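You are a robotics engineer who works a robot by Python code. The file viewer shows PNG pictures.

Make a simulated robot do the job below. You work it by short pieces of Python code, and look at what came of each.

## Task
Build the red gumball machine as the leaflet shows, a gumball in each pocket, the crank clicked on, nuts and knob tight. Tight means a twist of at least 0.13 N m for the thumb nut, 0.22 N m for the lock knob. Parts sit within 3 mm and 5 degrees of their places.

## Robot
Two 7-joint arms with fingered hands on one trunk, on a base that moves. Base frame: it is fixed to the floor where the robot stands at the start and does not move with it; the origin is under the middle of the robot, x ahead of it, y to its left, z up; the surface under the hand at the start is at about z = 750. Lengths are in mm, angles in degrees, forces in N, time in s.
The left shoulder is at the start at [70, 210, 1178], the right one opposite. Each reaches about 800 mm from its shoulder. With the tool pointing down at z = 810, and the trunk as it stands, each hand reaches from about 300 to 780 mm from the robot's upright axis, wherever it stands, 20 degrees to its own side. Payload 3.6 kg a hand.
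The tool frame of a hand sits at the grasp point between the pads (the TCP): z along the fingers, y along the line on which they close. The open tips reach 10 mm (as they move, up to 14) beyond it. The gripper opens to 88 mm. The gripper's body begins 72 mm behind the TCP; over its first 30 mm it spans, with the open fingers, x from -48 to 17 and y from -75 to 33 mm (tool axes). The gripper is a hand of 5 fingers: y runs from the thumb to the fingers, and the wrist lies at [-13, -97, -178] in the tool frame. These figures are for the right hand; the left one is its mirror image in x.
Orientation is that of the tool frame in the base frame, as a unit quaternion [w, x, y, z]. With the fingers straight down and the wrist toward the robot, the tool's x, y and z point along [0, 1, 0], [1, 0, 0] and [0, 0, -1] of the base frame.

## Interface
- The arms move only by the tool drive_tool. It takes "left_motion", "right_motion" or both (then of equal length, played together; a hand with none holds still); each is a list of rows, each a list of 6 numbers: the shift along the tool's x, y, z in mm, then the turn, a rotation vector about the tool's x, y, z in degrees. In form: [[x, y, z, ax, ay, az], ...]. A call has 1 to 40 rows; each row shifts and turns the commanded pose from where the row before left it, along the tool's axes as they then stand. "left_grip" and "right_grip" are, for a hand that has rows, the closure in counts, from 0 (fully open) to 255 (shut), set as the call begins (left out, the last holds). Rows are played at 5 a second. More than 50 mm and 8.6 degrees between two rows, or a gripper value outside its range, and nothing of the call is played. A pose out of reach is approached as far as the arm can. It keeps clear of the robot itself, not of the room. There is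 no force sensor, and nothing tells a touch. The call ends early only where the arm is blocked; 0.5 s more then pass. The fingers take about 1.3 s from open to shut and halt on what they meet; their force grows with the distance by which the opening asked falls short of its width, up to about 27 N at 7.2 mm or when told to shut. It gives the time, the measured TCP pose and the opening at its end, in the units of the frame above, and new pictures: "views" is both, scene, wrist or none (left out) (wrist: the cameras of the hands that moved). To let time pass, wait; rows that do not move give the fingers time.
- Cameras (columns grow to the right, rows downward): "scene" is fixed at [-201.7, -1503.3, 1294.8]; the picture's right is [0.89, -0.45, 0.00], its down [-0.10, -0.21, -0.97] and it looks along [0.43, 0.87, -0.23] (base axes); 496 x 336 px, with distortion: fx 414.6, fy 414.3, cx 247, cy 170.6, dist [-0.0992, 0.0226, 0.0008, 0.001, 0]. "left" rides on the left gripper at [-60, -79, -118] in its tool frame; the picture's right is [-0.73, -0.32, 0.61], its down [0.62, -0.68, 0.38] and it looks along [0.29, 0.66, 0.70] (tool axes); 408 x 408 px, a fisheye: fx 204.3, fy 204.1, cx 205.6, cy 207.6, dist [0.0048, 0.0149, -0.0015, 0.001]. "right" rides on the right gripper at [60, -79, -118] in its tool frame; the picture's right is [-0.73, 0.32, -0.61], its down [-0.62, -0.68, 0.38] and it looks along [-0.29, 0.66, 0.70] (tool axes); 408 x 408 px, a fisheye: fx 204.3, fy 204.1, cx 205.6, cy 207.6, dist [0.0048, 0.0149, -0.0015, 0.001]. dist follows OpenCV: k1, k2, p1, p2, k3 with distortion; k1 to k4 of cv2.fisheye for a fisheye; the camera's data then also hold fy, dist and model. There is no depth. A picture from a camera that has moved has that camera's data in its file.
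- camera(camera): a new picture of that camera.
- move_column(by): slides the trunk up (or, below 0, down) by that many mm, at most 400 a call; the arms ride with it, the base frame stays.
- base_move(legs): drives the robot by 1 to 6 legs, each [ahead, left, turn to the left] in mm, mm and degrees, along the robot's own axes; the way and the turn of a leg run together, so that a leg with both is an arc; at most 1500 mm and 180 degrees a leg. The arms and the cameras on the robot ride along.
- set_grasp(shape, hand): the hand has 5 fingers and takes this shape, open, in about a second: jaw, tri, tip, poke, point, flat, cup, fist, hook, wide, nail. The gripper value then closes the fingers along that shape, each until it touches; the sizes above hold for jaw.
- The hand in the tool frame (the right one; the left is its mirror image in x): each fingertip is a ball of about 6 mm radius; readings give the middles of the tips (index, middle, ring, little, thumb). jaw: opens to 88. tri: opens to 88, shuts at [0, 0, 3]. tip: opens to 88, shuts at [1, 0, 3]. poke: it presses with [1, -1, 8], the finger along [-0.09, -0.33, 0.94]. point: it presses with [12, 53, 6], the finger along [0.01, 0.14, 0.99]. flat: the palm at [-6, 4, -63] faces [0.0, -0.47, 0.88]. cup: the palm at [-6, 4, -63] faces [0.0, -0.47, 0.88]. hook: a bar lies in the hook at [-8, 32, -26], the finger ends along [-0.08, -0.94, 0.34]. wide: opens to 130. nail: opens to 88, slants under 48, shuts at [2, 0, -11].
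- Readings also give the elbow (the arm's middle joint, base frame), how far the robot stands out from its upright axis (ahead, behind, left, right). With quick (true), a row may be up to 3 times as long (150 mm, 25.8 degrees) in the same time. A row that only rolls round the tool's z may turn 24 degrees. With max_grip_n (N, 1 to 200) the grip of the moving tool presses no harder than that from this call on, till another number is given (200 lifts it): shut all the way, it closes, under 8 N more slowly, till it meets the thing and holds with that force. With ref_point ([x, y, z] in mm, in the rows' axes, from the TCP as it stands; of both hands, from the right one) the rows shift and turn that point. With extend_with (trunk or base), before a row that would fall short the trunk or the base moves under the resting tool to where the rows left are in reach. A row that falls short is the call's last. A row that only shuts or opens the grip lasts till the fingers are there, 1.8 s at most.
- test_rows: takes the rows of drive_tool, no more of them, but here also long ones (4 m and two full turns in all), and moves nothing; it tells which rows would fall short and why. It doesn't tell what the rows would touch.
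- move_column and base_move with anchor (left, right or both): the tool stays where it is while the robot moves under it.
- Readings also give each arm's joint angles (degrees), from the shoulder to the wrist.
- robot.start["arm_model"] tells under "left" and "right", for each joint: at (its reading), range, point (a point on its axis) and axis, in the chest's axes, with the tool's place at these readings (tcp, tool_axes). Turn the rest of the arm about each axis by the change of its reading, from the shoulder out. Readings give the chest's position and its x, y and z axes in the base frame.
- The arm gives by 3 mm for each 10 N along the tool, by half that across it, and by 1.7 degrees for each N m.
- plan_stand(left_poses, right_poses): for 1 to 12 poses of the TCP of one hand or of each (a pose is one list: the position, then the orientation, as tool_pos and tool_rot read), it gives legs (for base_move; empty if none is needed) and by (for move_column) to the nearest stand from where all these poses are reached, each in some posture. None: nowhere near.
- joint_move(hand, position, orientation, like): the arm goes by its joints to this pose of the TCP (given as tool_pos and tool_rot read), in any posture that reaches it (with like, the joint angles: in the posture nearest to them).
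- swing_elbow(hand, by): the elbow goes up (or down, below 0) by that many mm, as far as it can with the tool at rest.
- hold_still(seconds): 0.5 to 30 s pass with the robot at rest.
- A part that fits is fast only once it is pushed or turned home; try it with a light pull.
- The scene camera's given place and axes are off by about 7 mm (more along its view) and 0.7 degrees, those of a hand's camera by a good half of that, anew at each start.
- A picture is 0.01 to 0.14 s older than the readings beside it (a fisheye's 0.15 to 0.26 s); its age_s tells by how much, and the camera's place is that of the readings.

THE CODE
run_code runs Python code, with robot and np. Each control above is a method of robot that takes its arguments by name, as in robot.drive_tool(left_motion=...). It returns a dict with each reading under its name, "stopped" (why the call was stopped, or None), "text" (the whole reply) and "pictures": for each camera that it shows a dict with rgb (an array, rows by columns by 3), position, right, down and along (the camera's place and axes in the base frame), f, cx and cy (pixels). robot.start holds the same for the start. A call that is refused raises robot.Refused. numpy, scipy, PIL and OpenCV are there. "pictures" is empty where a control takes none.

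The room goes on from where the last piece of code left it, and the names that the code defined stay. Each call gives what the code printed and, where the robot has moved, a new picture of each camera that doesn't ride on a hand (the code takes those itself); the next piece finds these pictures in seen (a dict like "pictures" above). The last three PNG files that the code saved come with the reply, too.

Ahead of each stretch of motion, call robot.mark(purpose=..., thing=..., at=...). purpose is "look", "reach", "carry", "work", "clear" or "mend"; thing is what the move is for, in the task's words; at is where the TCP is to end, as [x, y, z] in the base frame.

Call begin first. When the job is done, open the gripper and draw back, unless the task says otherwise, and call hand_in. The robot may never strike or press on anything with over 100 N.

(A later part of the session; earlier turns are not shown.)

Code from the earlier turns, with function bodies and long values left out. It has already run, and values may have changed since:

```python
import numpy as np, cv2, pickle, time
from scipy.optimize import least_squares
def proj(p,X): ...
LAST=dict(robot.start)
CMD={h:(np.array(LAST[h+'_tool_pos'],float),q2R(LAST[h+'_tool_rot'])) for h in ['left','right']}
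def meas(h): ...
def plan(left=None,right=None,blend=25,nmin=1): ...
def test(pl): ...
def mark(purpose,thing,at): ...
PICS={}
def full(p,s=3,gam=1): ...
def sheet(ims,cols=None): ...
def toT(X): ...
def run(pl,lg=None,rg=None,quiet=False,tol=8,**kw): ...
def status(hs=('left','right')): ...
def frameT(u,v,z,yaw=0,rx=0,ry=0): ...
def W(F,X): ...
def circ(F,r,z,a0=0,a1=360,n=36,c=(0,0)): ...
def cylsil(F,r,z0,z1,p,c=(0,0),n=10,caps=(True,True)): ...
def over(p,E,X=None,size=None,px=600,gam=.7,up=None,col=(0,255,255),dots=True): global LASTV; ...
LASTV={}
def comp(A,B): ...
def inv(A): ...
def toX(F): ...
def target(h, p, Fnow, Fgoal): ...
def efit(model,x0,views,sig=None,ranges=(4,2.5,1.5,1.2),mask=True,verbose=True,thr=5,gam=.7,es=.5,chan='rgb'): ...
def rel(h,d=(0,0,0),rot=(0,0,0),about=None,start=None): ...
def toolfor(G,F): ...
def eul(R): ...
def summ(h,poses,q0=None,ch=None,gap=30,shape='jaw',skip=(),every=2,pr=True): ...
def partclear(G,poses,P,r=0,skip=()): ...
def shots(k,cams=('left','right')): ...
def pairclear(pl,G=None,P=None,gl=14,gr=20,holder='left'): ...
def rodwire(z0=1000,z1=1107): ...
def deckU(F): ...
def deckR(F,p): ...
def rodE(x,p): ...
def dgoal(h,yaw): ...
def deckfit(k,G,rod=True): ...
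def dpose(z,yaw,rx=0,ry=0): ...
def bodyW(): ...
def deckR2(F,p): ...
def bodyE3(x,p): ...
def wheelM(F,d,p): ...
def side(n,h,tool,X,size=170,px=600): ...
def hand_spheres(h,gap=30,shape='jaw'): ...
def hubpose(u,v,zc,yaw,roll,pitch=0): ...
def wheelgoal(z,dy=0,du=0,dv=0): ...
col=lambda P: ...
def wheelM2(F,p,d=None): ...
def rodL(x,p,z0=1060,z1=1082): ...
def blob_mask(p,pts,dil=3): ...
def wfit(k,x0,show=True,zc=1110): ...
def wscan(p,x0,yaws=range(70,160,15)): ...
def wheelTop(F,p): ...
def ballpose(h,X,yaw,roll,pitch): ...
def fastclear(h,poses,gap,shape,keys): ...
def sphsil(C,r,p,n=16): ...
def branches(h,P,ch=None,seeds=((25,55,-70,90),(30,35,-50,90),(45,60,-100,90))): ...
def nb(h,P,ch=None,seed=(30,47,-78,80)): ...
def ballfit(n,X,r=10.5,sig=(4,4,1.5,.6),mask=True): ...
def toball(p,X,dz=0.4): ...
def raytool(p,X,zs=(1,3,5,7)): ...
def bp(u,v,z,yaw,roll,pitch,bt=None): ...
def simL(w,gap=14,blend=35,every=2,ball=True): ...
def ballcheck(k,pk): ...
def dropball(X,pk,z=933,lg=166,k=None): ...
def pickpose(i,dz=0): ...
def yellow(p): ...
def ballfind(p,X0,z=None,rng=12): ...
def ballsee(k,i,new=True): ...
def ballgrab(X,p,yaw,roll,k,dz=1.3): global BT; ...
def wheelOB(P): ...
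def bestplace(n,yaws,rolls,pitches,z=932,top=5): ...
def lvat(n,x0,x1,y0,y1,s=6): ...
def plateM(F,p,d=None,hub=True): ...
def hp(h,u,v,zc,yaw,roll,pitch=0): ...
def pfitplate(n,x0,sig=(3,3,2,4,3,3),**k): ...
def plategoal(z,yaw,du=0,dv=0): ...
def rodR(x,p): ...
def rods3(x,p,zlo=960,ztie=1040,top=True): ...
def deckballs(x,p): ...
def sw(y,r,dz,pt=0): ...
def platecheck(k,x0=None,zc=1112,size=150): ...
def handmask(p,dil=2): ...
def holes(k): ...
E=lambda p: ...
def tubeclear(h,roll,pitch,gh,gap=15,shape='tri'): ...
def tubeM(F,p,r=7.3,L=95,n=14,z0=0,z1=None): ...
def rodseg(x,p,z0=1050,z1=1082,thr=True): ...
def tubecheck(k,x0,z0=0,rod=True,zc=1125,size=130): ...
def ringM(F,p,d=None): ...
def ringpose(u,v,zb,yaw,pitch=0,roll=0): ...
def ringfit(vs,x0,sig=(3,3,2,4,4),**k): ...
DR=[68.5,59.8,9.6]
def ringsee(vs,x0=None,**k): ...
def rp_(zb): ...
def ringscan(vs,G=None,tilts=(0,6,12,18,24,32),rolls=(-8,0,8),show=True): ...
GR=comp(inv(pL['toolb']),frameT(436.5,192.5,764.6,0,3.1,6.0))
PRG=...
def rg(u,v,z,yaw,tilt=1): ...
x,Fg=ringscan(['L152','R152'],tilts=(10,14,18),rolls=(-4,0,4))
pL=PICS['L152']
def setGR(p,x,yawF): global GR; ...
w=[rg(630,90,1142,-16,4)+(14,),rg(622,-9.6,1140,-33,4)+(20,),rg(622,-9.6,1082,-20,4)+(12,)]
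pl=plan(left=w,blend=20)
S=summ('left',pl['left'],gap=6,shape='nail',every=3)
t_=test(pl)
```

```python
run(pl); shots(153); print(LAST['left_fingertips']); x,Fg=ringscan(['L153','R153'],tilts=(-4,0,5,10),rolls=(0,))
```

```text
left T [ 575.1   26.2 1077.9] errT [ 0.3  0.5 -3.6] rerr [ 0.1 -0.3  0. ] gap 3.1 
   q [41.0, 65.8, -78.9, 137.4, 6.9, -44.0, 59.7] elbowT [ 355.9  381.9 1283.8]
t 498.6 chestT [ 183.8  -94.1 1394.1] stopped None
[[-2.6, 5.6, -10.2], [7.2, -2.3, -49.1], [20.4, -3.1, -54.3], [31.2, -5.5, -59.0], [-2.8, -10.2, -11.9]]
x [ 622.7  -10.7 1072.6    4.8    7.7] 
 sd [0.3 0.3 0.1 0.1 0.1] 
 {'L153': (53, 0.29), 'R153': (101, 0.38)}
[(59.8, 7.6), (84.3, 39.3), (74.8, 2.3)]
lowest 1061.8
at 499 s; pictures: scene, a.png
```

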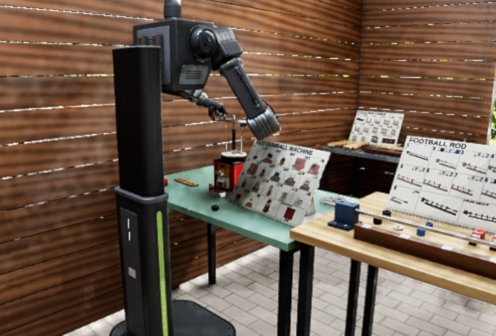

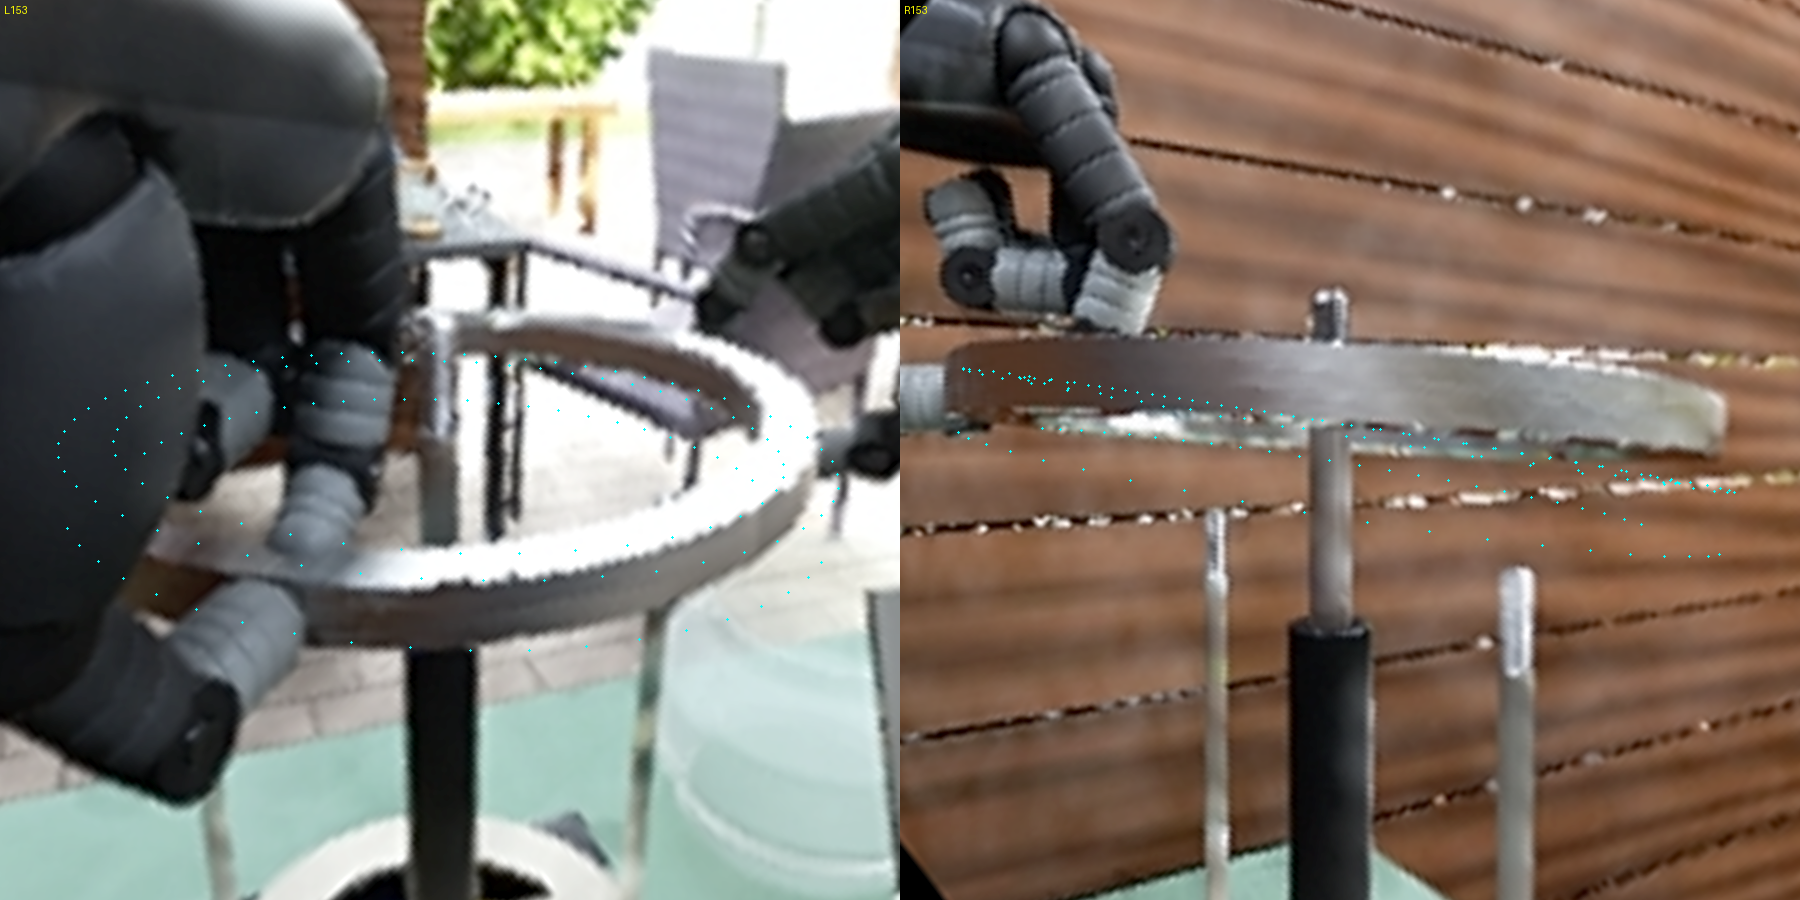

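```python
x,Fg=ringsee(['L153','R153'],[622,-9.6,1081,1,3.5],sig=(3,3,2,3,3),ranges=(4,3,2,1.5))
sheet([over(n,ringM(Fg,PICS[n]),px=900,gam=.8) for n in ('L153','R153')]).save('a.png')
```

```text
x [ 620.1   -3.3 1083.     1.2    3.5] 
 sd [0.2 0.2 0.1 0.1 0.1] 
 {'L153': (59, 0.3), 'R153': (127, 0.45)}
[(52.0, 3.2), (72.7, 37.1), (67.4, -0.7)]
at 499 s; pictures: a.png
```

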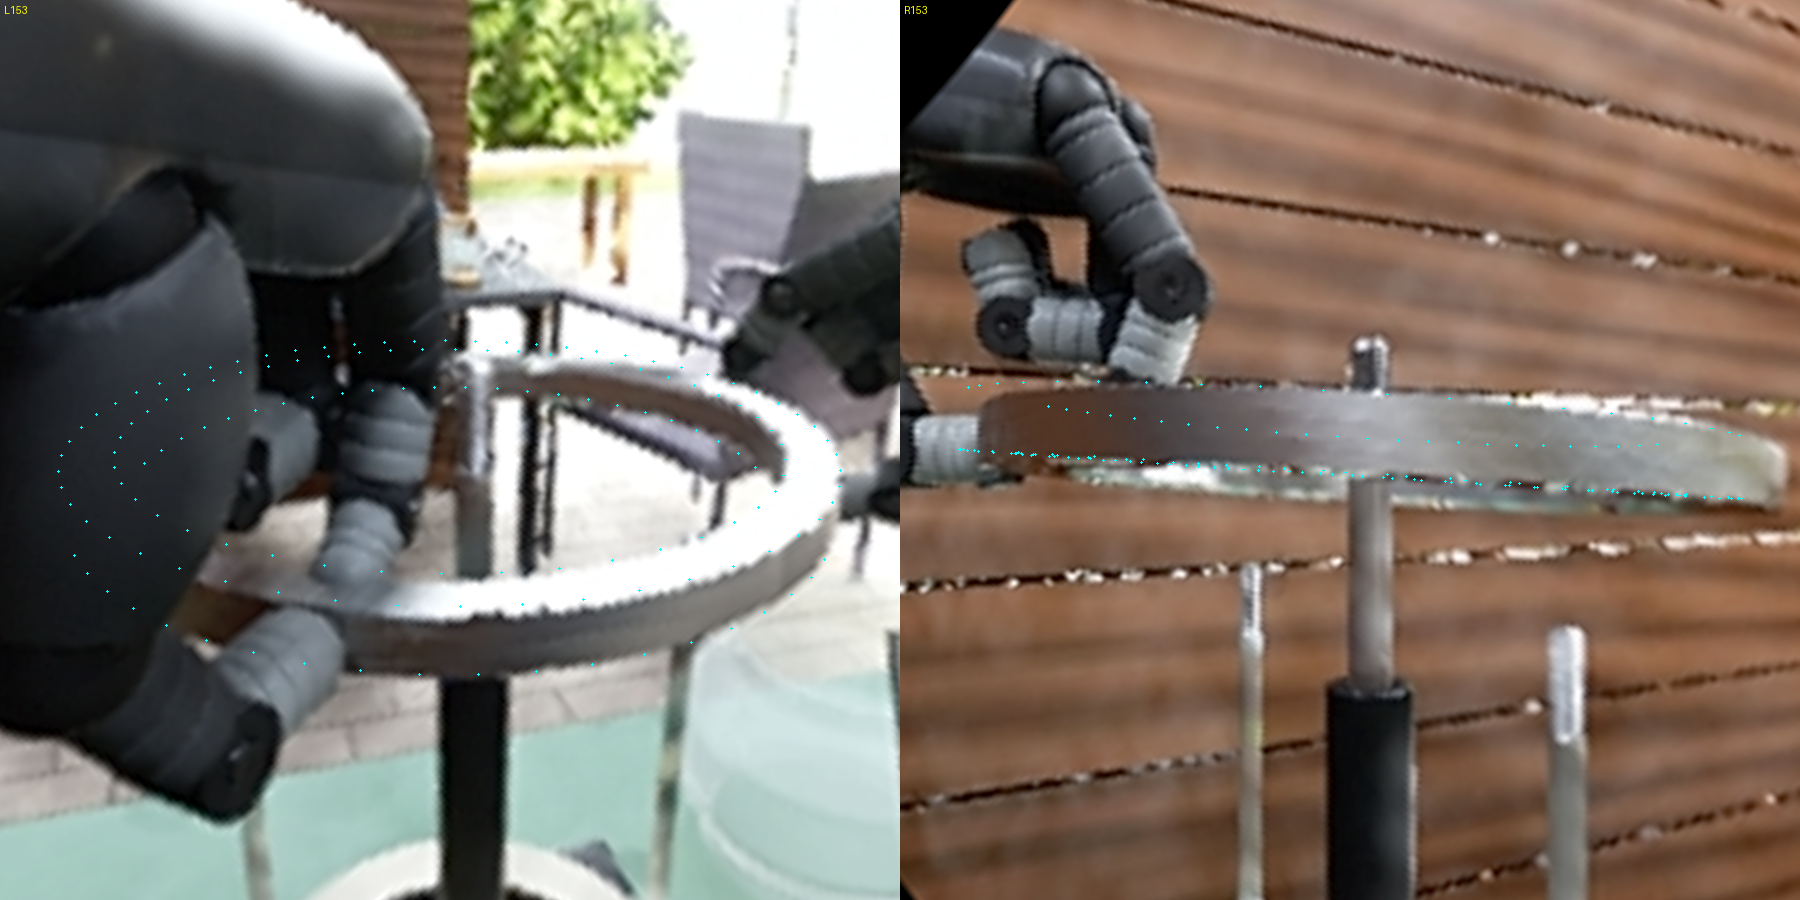

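```python
import inspect
print(status())
```

```text
left T [ 575.1   26.2 1077.9] errT [ 0.3  0.5 -3.6] rerr [ 0.1 -0.3  0. ] gap 3.1 
   q [41.0, 65.8, -78.9, 137.4, 6.9, -44.0, 59.7] elbowT [ 355.9  381.9 1283.8]
right T [ 675.6 -115.1 1058.2] errT [ 0.8 -0.7  0.6] rerr [ 0.1  0.  -0.1] gap 28.1 
   q [10.6, 31.9, -42.9, 108.5, 12.6, -13.7, 14.1] elbowT [ 324.2 -450.9 1131.5]
t 499.1 chestT [ 183.8  -94.1 1394.1] stopped None
None
at 499 s; pictures: none, as the robot has not moved
```

```python
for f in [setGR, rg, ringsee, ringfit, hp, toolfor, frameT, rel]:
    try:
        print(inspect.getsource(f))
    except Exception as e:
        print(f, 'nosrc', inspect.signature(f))
shots(154)
sheet([full('L154'),full('R154')],2).save('a.png')
print(LAST['left_fingertips'],LAST['left_finger_gap'])
```

```text
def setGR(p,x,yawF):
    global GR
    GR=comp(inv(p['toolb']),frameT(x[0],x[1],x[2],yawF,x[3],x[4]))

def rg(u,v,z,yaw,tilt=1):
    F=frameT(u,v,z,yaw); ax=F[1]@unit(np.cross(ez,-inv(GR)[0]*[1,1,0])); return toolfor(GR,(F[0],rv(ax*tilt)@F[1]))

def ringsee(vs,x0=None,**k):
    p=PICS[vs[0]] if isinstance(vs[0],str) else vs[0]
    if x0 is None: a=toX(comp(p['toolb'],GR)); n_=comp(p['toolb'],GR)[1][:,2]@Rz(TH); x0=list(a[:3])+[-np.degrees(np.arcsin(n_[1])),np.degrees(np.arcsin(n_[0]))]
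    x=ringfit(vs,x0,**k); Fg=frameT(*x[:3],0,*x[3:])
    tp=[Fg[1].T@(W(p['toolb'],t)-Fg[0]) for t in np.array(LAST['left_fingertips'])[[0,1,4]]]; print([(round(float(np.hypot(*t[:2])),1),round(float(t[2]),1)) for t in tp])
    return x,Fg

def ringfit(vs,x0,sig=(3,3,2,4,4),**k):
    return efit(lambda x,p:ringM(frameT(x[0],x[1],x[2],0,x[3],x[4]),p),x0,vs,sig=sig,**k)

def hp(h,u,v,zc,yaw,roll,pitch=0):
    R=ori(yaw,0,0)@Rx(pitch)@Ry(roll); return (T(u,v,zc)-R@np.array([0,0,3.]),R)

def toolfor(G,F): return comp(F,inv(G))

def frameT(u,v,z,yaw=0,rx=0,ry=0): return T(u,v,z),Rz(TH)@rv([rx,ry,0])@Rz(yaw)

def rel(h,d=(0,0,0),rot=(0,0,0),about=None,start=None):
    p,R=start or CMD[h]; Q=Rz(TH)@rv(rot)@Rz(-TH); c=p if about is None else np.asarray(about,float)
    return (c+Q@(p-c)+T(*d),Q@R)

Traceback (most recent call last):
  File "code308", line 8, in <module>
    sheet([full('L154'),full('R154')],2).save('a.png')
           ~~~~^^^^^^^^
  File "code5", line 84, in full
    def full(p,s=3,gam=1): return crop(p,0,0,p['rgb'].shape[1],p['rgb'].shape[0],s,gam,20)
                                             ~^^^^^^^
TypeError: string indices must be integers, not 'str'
at 499 s; pictures: none, as the robot has not moved
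```

```python
sheet([full(PICS['L154'],2),full(PICS['R154'],2)],2).save('a.png')
print(LAST['left_fingertips'],LAST['left_finger_gap'])
F=comp(PICS['L154']['toolb'],GR); print(toX(F))
sheet([over(n,ringM(F,PICS[n]),px=900,gam=.8) for n in ('L154','R154')]).save('b.png')
```

```text
[[-2.6, 5.6, -10.2], [7.2, -2.3, -49.1], [20.4, -3.1, -54.3], [31.2, -5.5, -59.0], [-2.8, -10.2, -11.9]] 3.1
[ 622.2   -8.9 1078.7  -20.     2.5    3. ]
at 499 s; pictures: a.png, b.png
```

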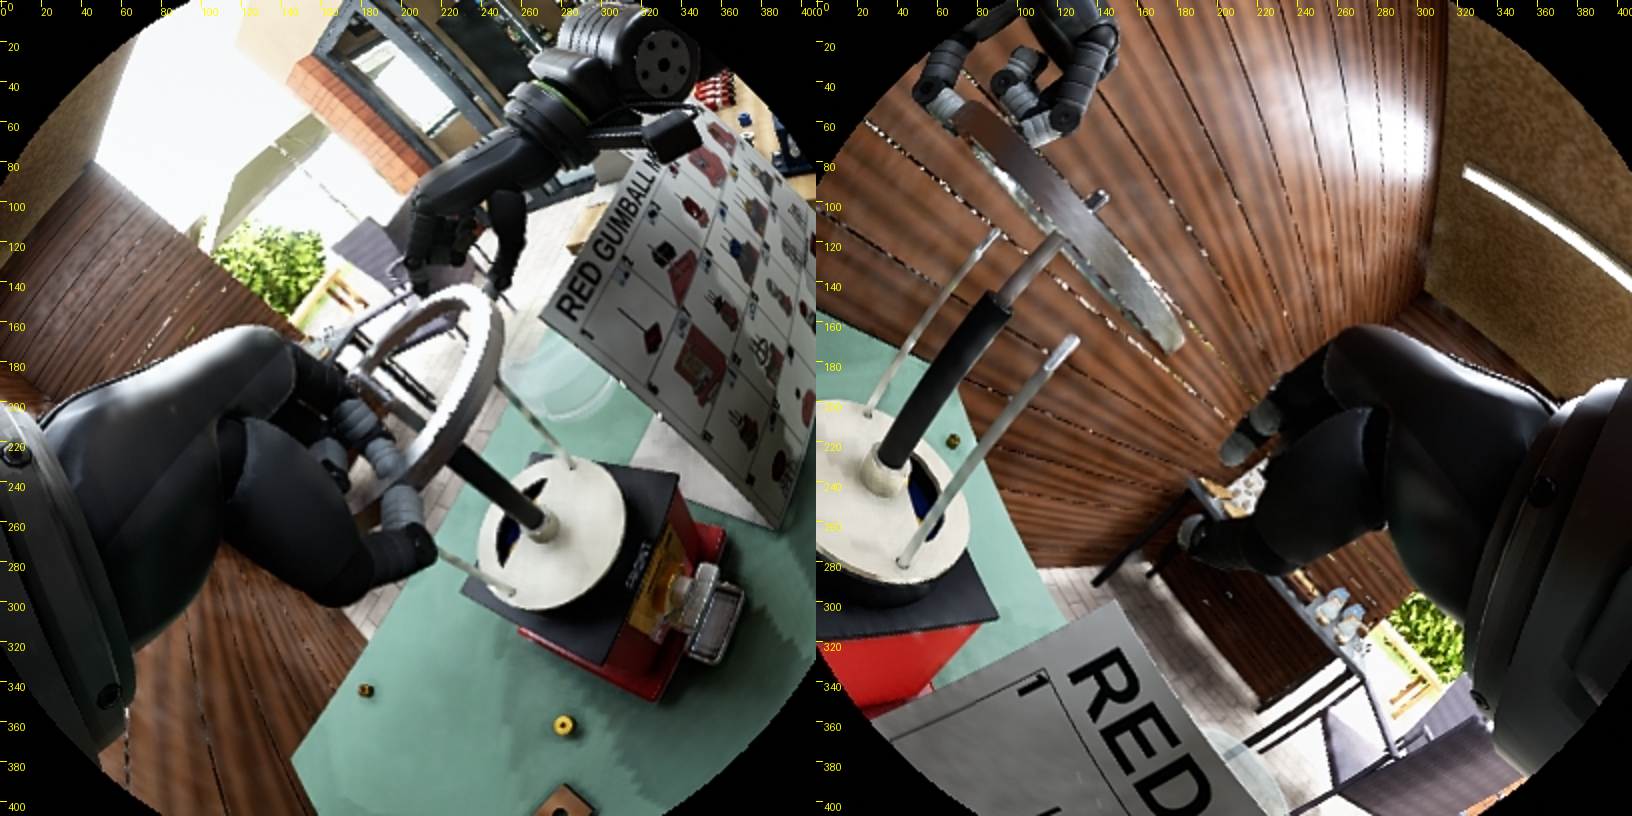

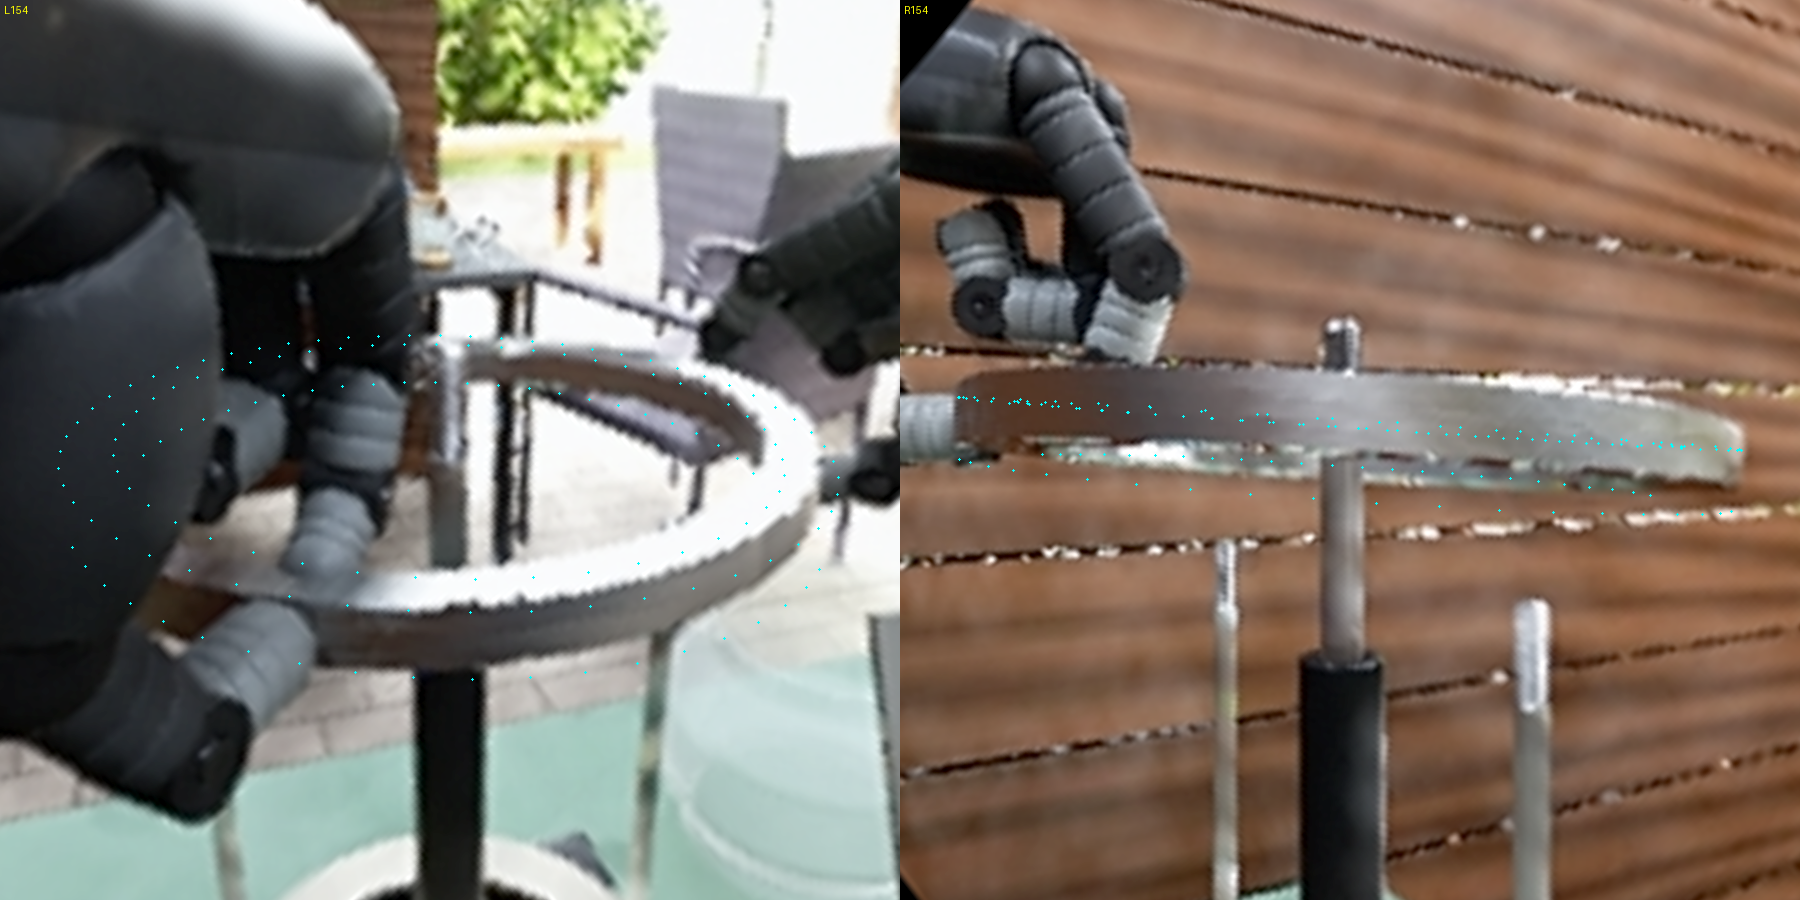

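```python
def ptfit(model,x0,pts,sig):
    # pts: list of (picname, curve index, [(x,y),...]) in over() pixel coords; model(x,p)-> list of dense curves
    D=[(PICS[n],k,np.array([LASTV[n](a,b) for a,b in P]).reshape(-1,2)) for n,k,P in pts]
    def f(x):
        out=[]
        for p,k,uv in D:
            E=model(x,p); C=proj(p,E[k]); A=C[:-1]; B=C[1:]; d=B-A
            for q in uv:
                t=np.clip(((q-A)*d).sum(1)/((d*d).sum(1)+1e-12),0,1); r=q-(A+t[:,None]*d); i=np.argmin((r*r).sum(1)); out.append(np.linalg.norm(r[i])*np.sign(d[i,0]*r[i,1]-d[i,1]*r[i,0]))
        return np.r_[np.array(out)/.5,(x-x0)/sig]
    x0=np.array(x0,float); sig=np.array(sig,float)
    s=least_squares(f,x0,loss='soft_l1'); print(s.x.round(2),'sd',np.sqrt(np.diag(np.linalg.inv(s.jac.T@s.jac))).round(2)); print((s.fun*.5).round(1)); return s.x
def ringC(x,p):
    F=frameT(*x[:3],0,*x[3:5]); ro,ri,h=DR
    c=F[1].T@(p['position']-F[0]); a=np.degrees(np.arctan2(c[1],c[0]))
    # 0 near outer top,1 near outer bottom,2 near inner top,3 far outer top,4 far inner bottom,5 far inner top, 6 far outer bottom
    return [circ(F,ro,h,a-85,a+85,80),circ(F,ro,0,a-85,a+85,80),circ(F,ri,h,a-85,a+85,80),circ(F,ro,h,a+60,a+300,120),circ(F,ri,0,a+60,a+300,120),circ(F,ri,h,a+60,a+300,120),circ(F,ro,0,a+60,a+300,120)]
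pts=[('L154',0,[(330,607),(450,607),(600,590),(700,555),(780,510)]),('L154',1,[(330,668),(450,668),(600,645),(700,605),(790,540)]),('L154',2,[(400,575),(500,565),(600,545),(700,510)]),('L154',3,[(500,340),(600,345),(700,358),(815,450)]),('L154',4,[(500,380),(600,395),(700,425)]),
('R154',0,[(100,368),(300,368),(500,374),(650,385),(800,408),(843,425),(55,378)]),('R154',1,[(150,440),(300,447),(500,457),(700,470)]),('R154',6,[(250,463),(500,483),(700,490)])]
x=ptfit(ringC,[622,-8,1083,-2,3],pts,[5,5,5,8,8])
Fg=frameT(*x[:3],0,*x[3:])
sheet([over(n,ringM(Fg,PICS[n])+rods3(PICS[n]) if False else ringM(Fg,PICS[n]),px=900,gam=.8) for n in ('L154','R154')]).save('b.png')
```

```text
[ 622.5   -4.8 1079.8   -1.3    4.5] sd [0.4 0.5 0.2 0.2 0.2]
[ 0.5  0.9  1.7  0.6  0.2 -0.7 -0.4 -0.5 -1.6 -1.6  0.6  0.1 -0.2  0.  -1.2 -0.9  0.4 -0.3  0.3 -0.5 -0.2 -1.   0.2 -0.5 -1.1 -1.6 -4.3 -1.3  0.1  0.6  0.5  0.1  0.8
 -0.3 -0.1  0.   0.3 -0.3  0.   0.1]
at 499 s; pictures: b.png
```

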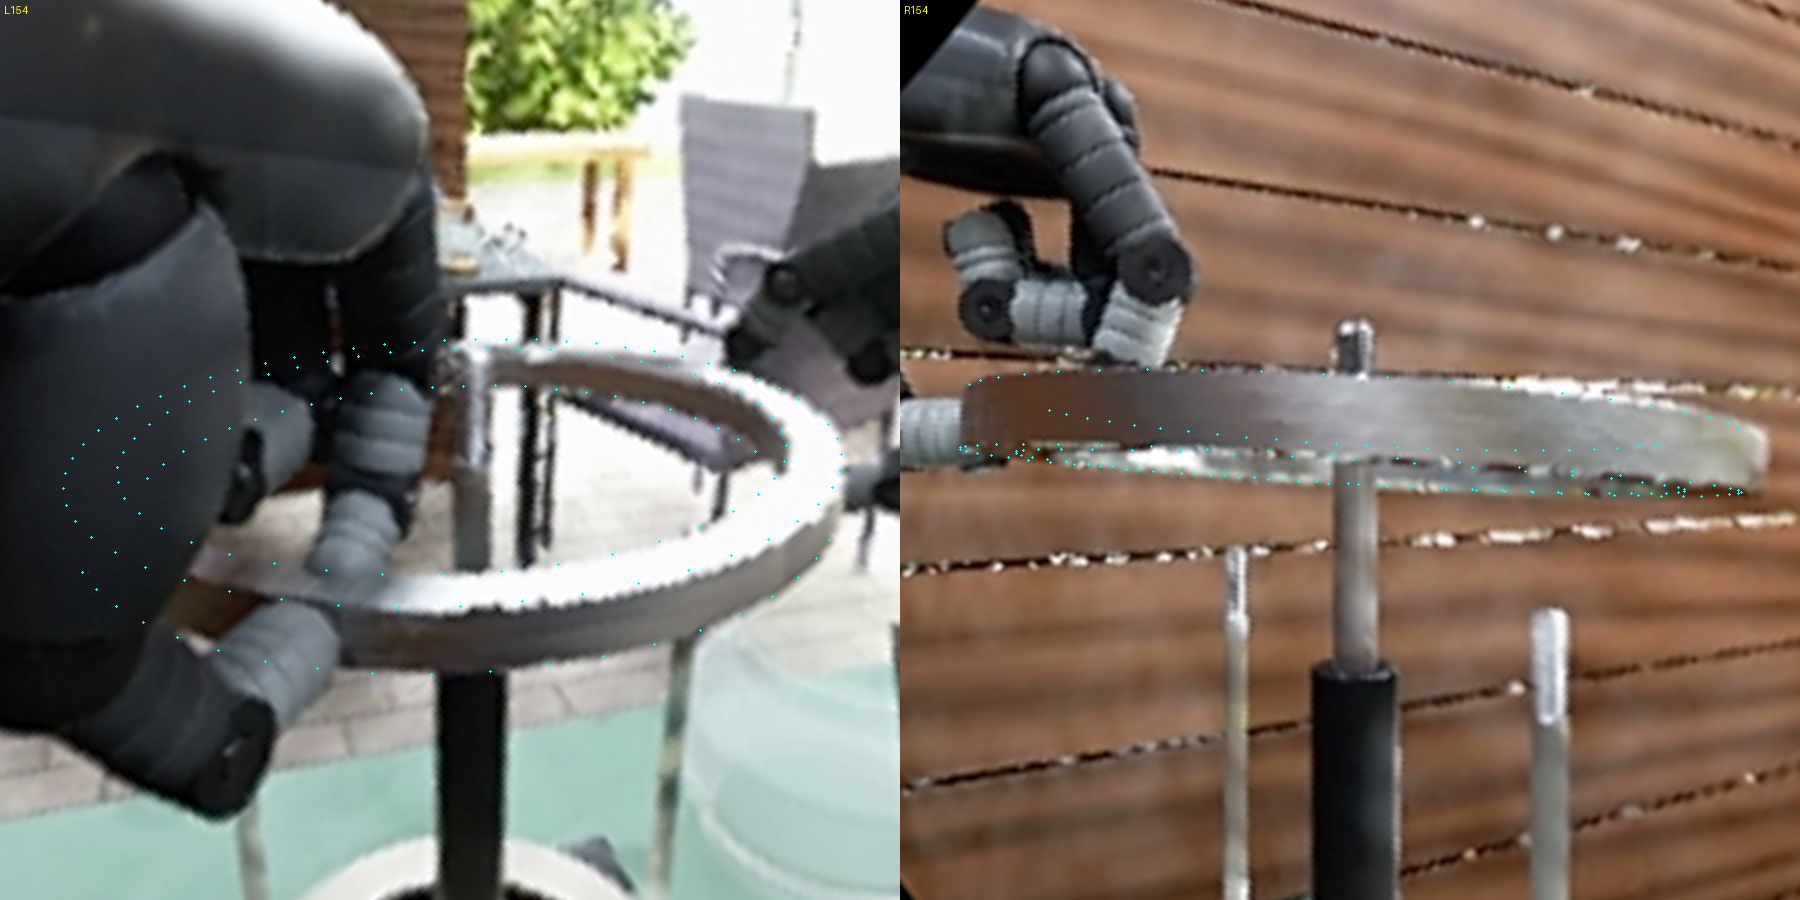

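```python
Fp=frameT(621.9,-9.6,926.3,3.5)
def machE(x,p): 
    return rods3([x[0],x[1],2.4],p,zlo=950,ztie=1045)+[circ(frameT(x[0],x[1],x[2]),57.4,0,n=56)]
for n in ('L154','R154'):
    x_=efit(machE,[621.9,-9.6,930],[n],sig=(2,2,2))
sheet([over(n,machE([621.9,-9.6,930],PICS[n]),px=900,gam=.8) for n in ('L154','R154')]).save('b.png')
```

```text
x [621.4  -9.2 932. ] 
 sd [0.3 0.2 0.6] 
 {'L154': (85, 0.17)}
x [619.8 -11.5 932.6] 
 sd [0.2 0.3 0.3] 
 {'R154': (105, 0.16)}
at 499 s; pictures: b.png
```

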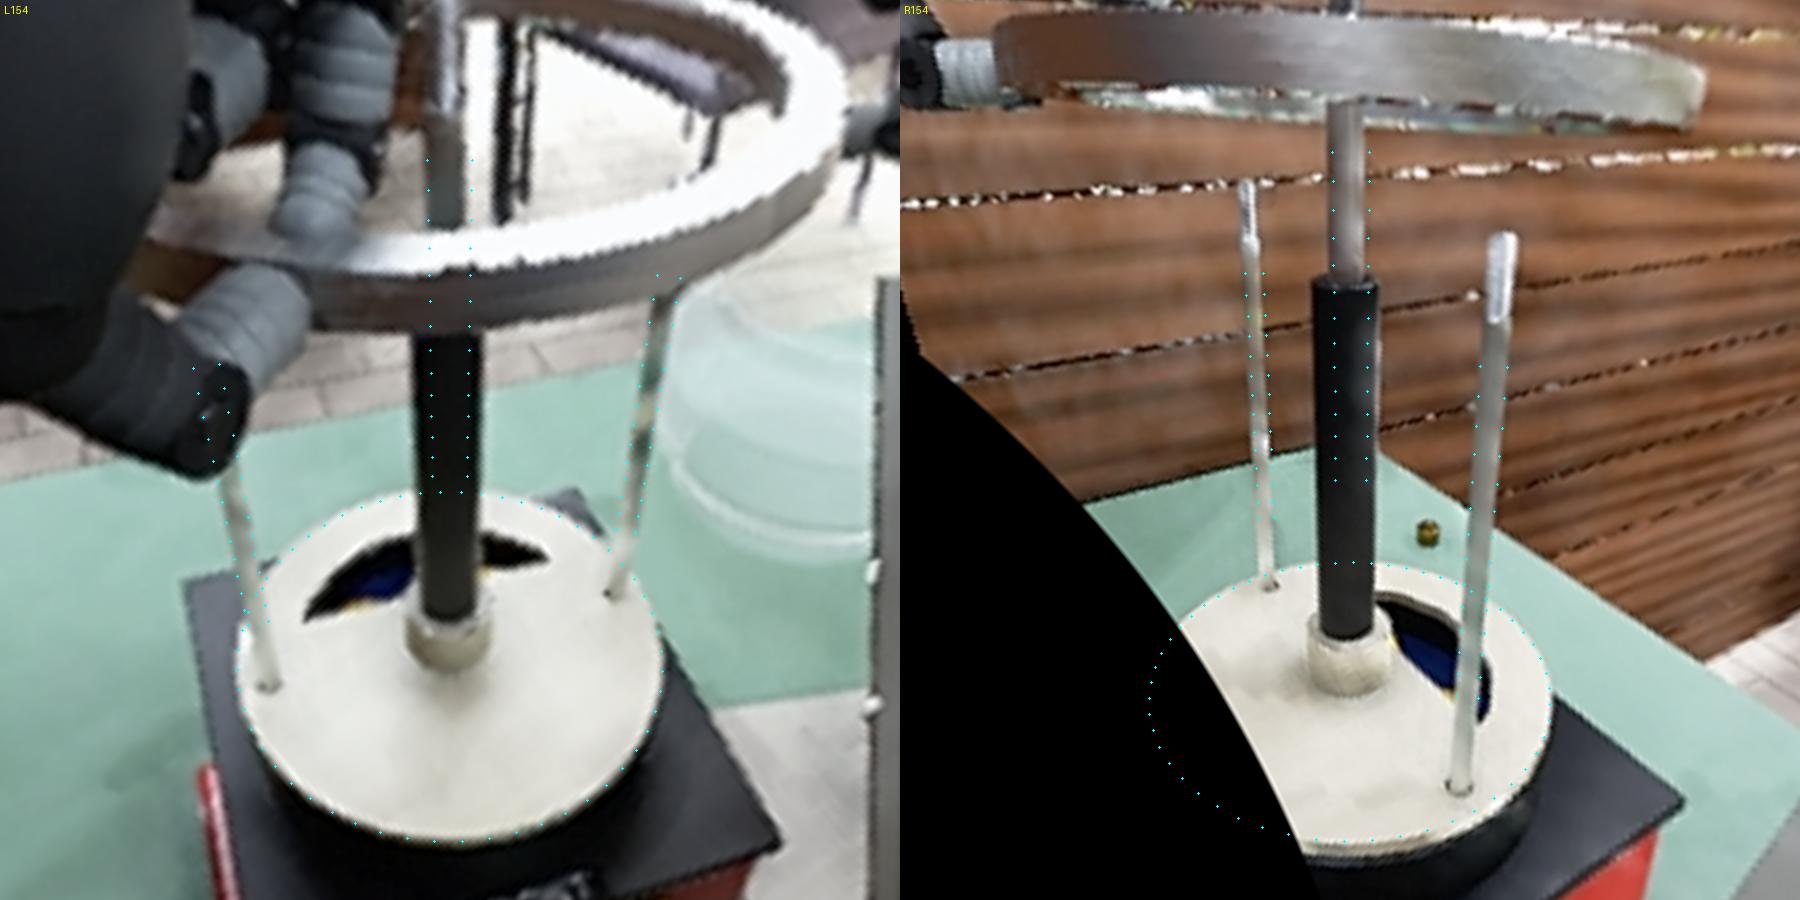

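```python
setGR(PICS['L154'],[623.7,-5.8,1080,-1.3,4.5],-20)
print(toX(comp(meas('left'),GR)), toX(comp(CMD['left'],GR)))
for yf in (-20,-10,0,5):
    P=rg(622,-9.6,1048,yf,4); print(yf,toT(P[0]),eul(P[1]), toX(comp(P,GR)))
w=[rg(622,-9.6,1066,-12,4)+(10,),rg(622,-9.6,1046,0,4)+(10,),rg(622,-9.6,952,0,5)+(16,)]
pl=plan(left=w,blend=10); print(len(pl['left']))
summ('left',pl['left'],gap=4,shape='tip',skip=('balls',),every=2)
print(fastclear('left',pl['left'],4,'tip',['ties','rod','wheel','crank','spacer']).round(0))
print(min(pairclear({'left':pl['left'],'right':[CMD['right']]*len(pl['left'])})))
```

```text
[ 623.9   -6.  1079.9  -20.    -1.3    4.5] [ 623.5   -6.5 1083.3  -20.    -1.4    4.7]
-20 [ 573.4   22.8 1047.1] [-35.3   3.5 -15.5] [ 622.    -9.6 1048.   -20.     2.2    3.3]
-10 [ 568.5   13.9 1047.1] [-25.3   3.5 -15.5] [ 622.    -9.6 1048.   -10.     1.6    3.7]
0 [ 565.2    4.2 1047.1] [-15.3   3.5 -15.5] [ 622.    -9.6 1048.    -0.     0.9    3.9]
5 [ 564.2   -0.8 1047.1] [-10.3   3.5 -15.5] [ 622.    -9.6 1048.     5.     0.6    4. ]
15
left
[[  40.5   64.8  -78.8  137.4    6.1  -46.2   60.5    0.1  356.7  380.4 1279.6]
 [  37.8   60.8  -78.9  138.     0.4  -55.    63.4    0.   362.4  368.7 1260.1]
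 [  35.3   56.8  -79.   137.7   -4.3  -62.5   66.3    0.   366.3  356.  1241.3]
 [  32.8   53.1  -78.8  136.9   -8.1  -68.7   69.2    0.   367.8  343.2 1223.8]
 [  29.6   49.5  -78.2  134.7  -12.1  -73.    71.4    0.   365.2  329.6 1205.3]
 [  27.4   48.3  -79.6  129.5  -15.7  -69.1   73.6    0.   359.3  325.1 1197. ]
 [  25.5   46.8  -80.7  123.8  -19.   -65.3   76.     0.   354.5  319.1 1188.4]
 [  24.2   45.5  -81.3  119.4  -21.4  -62.5   77.9    0.1  351.5  313.6 1181.6]]
[((13, 14), 'wheel'), ((16, 14), 'deck'), ((24, 10), 'spacer'), ((24, 13), 'ties'), ((27, 1), 'rod')]
[[ 39.  28. 132. 202.  50.]
 [ 40.  27. 127. 197.  46.]
 [ 38.  27. 123. 192.  44.]
 [ 36.  27. 119. 188.  42.]
 [ 35.  27. 114. 183.  39.]
 [ 34.  27. 111. 179.  37.]
 [ 33.  27. 107. 175.  34.]
 [ 32.  27. 103. 171.  33.]
 [ 29.  27.  94. 161.  30.]
 [ 25.  27.  80. 145.  26.]
 [ 25.  27.  66. 130.  24.]
 [ 25.  27.  52. 114.  24.]
 [ 25.  27.  36.  98.  24.]
 [ 24.  27.  21.  83.  24.]
 [ 24.  27.  13.  75.  24.]]
(115, 999)
at 499 s; pictures: none, as the robot has not moved
```

```python
w=[rg(622,-9.6,1072,-15,4)+(8,),rg(622,-9.6,1048,-3,4)+(8,),rg(622,-9.6,1030,0,4)+(12,),rg(622,-9.6,950,0,5)+(14,)]
pl=plan(left=w,blend=8); print(len(pl['left'])); print(test(pl))
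mark('carry','ring',pl['left'][-1][0]); run(pl)
shots(155)
print(LAST['left_fingertips'],LAST['left_finger_gap'])
F=comp(PICS['L155']['toolb'],GR); print(toX(F))
sheet([over(n,ringM(F,PICS[n]),px=900,gam=.8) for n in ('L155','R155')]).save('b.png')
```

```text
18
18 rows: every row is in reach
left fingertips at the last pose, as now bent (base frame): [[534.0, 190.0, 959.0], [516.0, 197.0, 995.0], [513.0, 210.0, 1002.0], [509.0, 220.0, 1006.0], [518.0, 189.0, 957.0]]
every row is in reach
left fingertips at the last pose, as now bent (base frame): [[534.0, 190.0, 959.0], [516.0, 197.0, 995.0], [513.0, 210.0, 1002.0], [509.0, 220.0, 1006.0], [518.0, 189.0, 957.0]]
left T [564.6   5.2 946.9] errT [-0.6  1.  -3.2] rerr [ 0.5 -0.1 -0.3] gap 3.0 
   q [24.1, 45.3, -81.8, 119.1, -22.2, -62.9, 77.9] elbowT [ 348.4  316.1 1175.8]
t 503.2 chestT [ 183.9  -94.6 1392.3] stopped None
[[-2.8, 5.1, -10.1], [7.2, -2.3, -49.1], [20.4, -3.1, -54.3], [31.2, -5.5, -59.0], [-2.7, -10.4, -12.0]] 3.0
[621.2  -8.7 947.   -0.2   1.8   4.7]
at 504 s; pictures: scene, b.png
```

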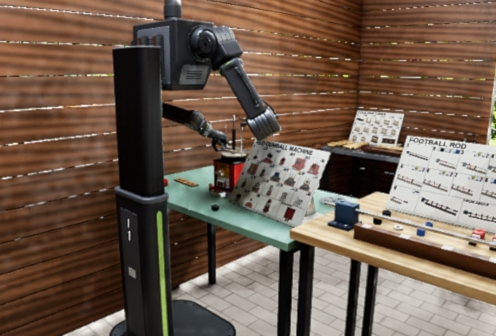

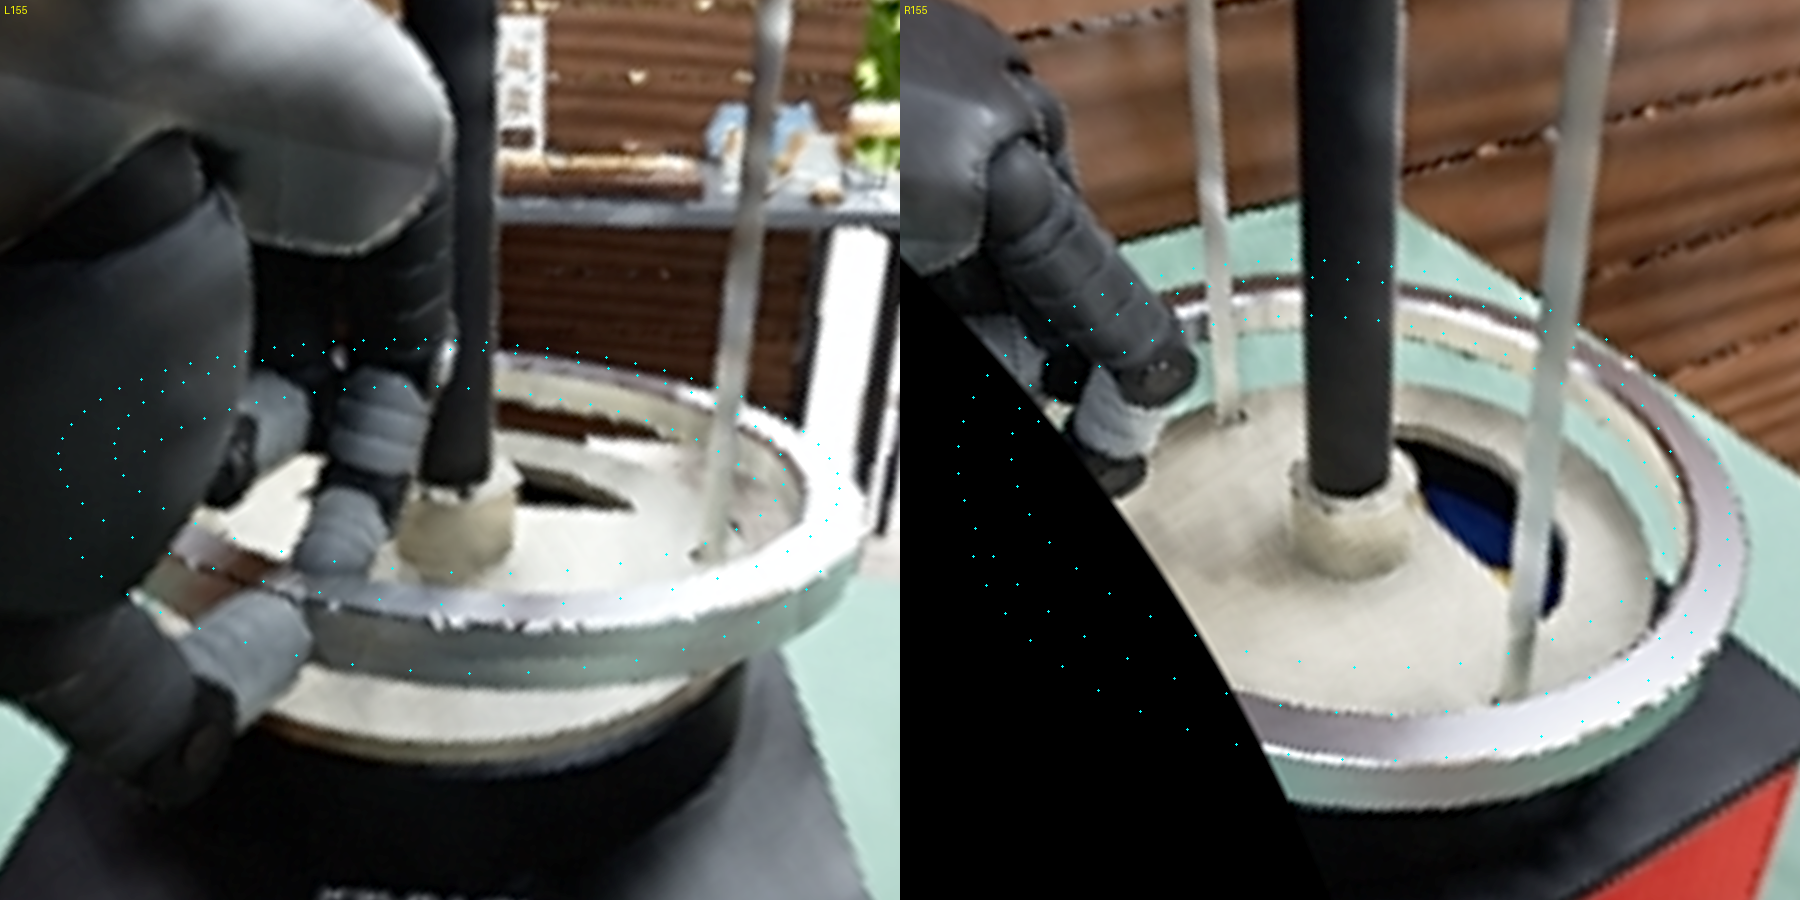

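```python
pts=[('L155',0,[(400,617),(500,627),(600,627),(700,612),(800,580),(850,545)]),('L155',1,[(350,672),(500,688),(600,685),(700,672),(800,635)]),('L155',2,[(400,585),(500,595),(600,593),(700,572),(780,535)]),('L155',3,[(520,352),(600,365),(700,388),(780,425),(865,505)]),('L155',4,[(520,402),(600,412),(680,440)]),
('R155',0,[(380,752),(500,765),(600,755),(700,722),(790,665)]),('R155',1,[(420,805),(520,810),(620,797),(720,760)]),('R155',2,[(350,695),(450,712),(550,712),(650,690),(740,645)]),('R155',3,[(300,287),(370,277),(520,283),(600,300),(720,352),(800,430),(845,540)]),('R155',4,[(350,330),(520,337),(600,360),(700,420),(755,490)]),('R155',5,[(350,295),(520,300),(600,322),(700,380),(760,440),(793,540)])]
x=ptfit(ringC,[622,-12,945,2,5],pts,[5,5,5,8,8])
x=ringfit(['L155','R155'],x,sig=(2,2,2,3,3),ranges=(2,1.5,1.2))
Fg=frameT(*x[:3],0,*x[3:])
def machE2(x,p): 
    return rods3([x[0],x[1],2.4],p,zlo=950,ztie=1000,top=False)[2:]+cylsil(frameT(x[0],x[1],0),11.84,x[2]+2,x[2]+14,p,n=5,caps=(False,False))+[circ(frameT(x[0],x[1],x[2]),57.4,0,n=56)]
xm=efit(machE2,[621.9,-9.6,931],['L155','R155'],sig=(2,2,2),ranges=(2.5,1.5,1.2))
sheet([over(n,ringM(Fg,PICS[n])+machE2(xm,PICS[n]),px=900,gam=.8) for n in ('L155','R155')]).save('b.png')
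```

```text
[621.2 -13.7 944.7   3.5   4.7] sd [0.5 0.2 0.3 0.2 0.1]
[ 0.3  0.2 -0.  -1.  -1.6 -1.4 -0.3 -0.9 -1.4 -1.2 -1.2  0.6  0.4  0.  -1.4 -2.1  0.3  0.2  0.6 -0.3 -0.3 -0.2  0.7  0.1  0.9  0.7  0.1 -0.8 -0.8  1.   1.   1.   1.1
  1.1  0.6  0.4  0.1  0.5 -1.2 -0.9 -0.3  0.3  0.9 -0.1 -0.3  0.3  0.3  0.5  0.1 -0.8 -0.2  0.1  0.2 -0.7 -0.8 -0.6 -0.1 -0.2 -0.   0.1 -0. ]
x [621.6 -13.9 944.6   3.6   4.8] 
 sd [0.2 0.1 0.1 0.1 0.1] 
 {'L155': (60, 0.36), 'R155': (97, 0.32)}
x [621.9  -9.6 931.6] 
 sd [0.1 0.1 0.2] 
 {'L155': (50, 0.22), 'R155': (96, 0.25)}
at 504 s; pictures: b.png
```

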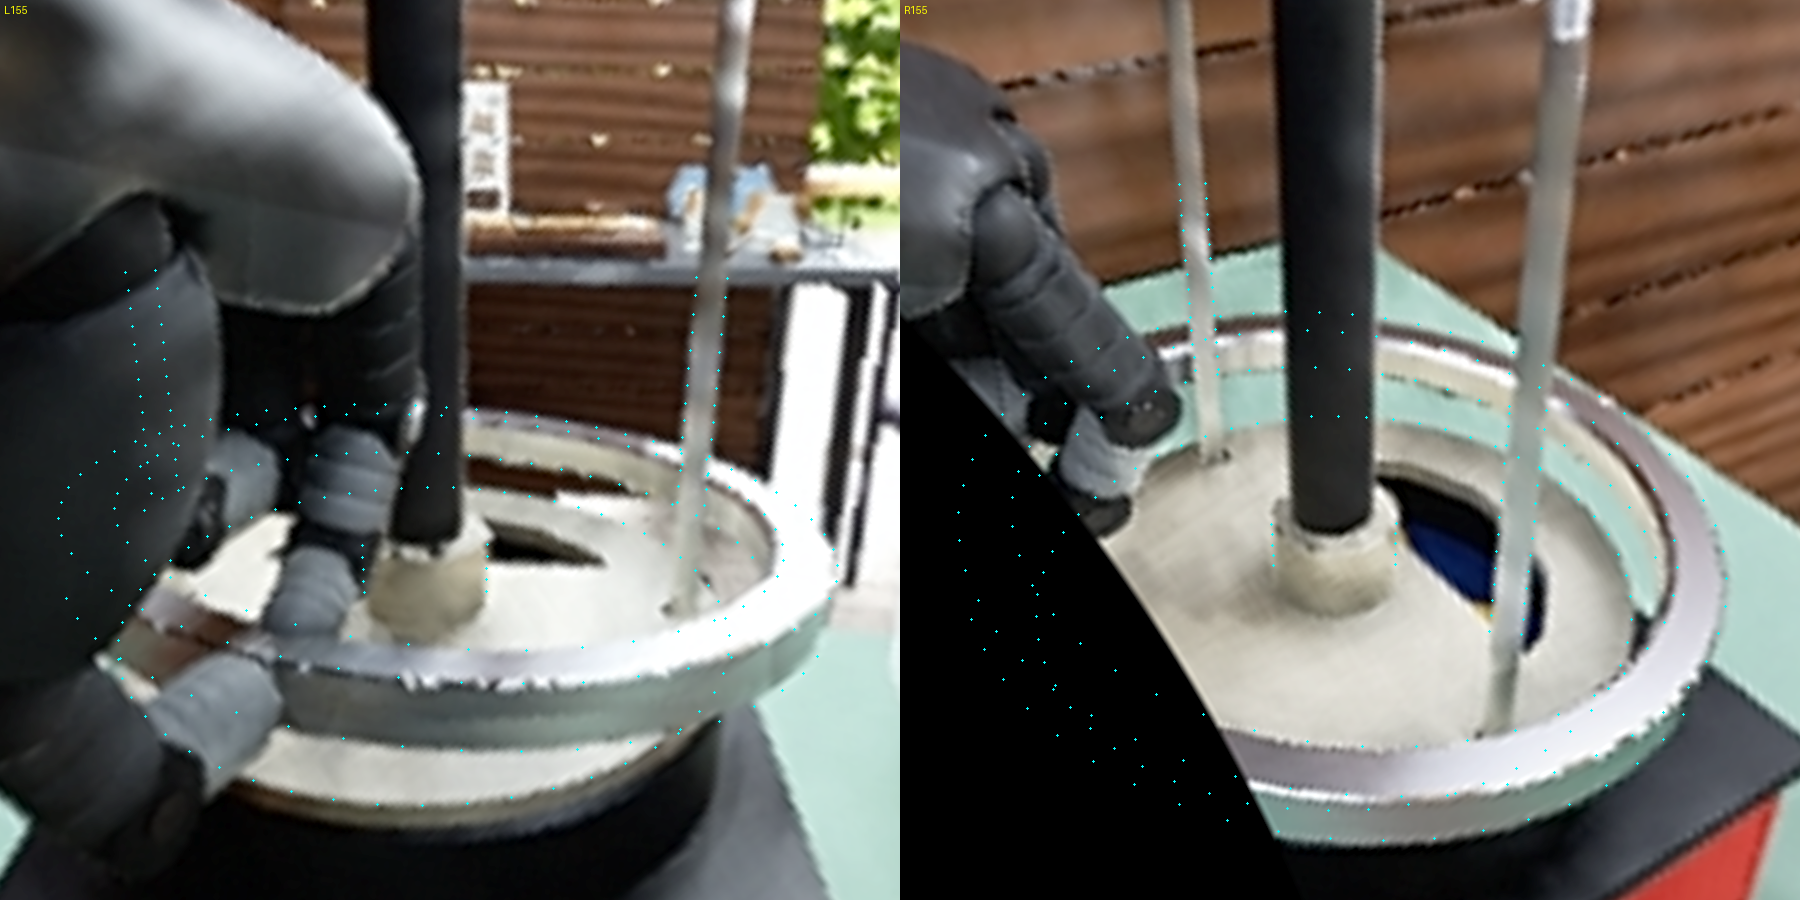

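```python
Fn=frameT(621.6,-13.5,944.6,0,3.6,4.8); Fgo=frameT(622.2,-9.6,940,0,0.3,5.5)
P=target('left',PICS['L155'],Fn,Fgo); print(toT(P[0]),eul(P[1]),toT(CMD['left'][0]))
pl=plan(left=[P+(3,)],nmin=3); print(len(pl['left'])); run(pl)
shots(156)
setGR(PICS['L155'],[621.6,-13.7,944.6,3.6,4.8],0)
x,Fg=ringsee(['L156','R156'],sig=(2,2,2,3,3),ranges=(3,2,1.5,1.2))
xm=efit(machE2,[621.9,-9.6,931],['L156','R156'],sig=(2,2,2),ranges=(2.5,1.5,1.2))
sheet([over(n,ringM(Fg,PICS[n])+machE2(xm,PICS[n]),px=900,gam=.8) for n in ('L156','R156')]).save('b.png')
```

```text
[565.8   8.3 945.1] [-15.2   0.1 -14.7] [565.2   4.2 950.1]
4
left T [565.2  10.4 942.3] errT [-0.6  2.2 -2.8] rerr [ 0.3 -0.3  0.1] gap 3.0 
   q [23.0, 46.9, -80.8, 118.2, -23.0, -58.5, 81.6] elbowT [ 343.2  321.9 1183.5]
t 504.8 chestT [ 183.8  -94.4 1392.3] stopped None
x [622.4  -9.4 940.2  -0.1   5.7] 
 sd [0.2 0.1 0.1 0.1 0.1] 
 {'L156': (58, 0.34), 'R156': (96, 0.26)}
[(58.5, 7.3), (79.5, 41.7), (73.8, 3.8)]
x [622.3  -9.  931.1] 
 sd [0.1 0.1 0.2] 
 {'L156': (49, 0.17), 'R156': (96, 0.28)}
at 505 s; pictures: scene, b.png
```

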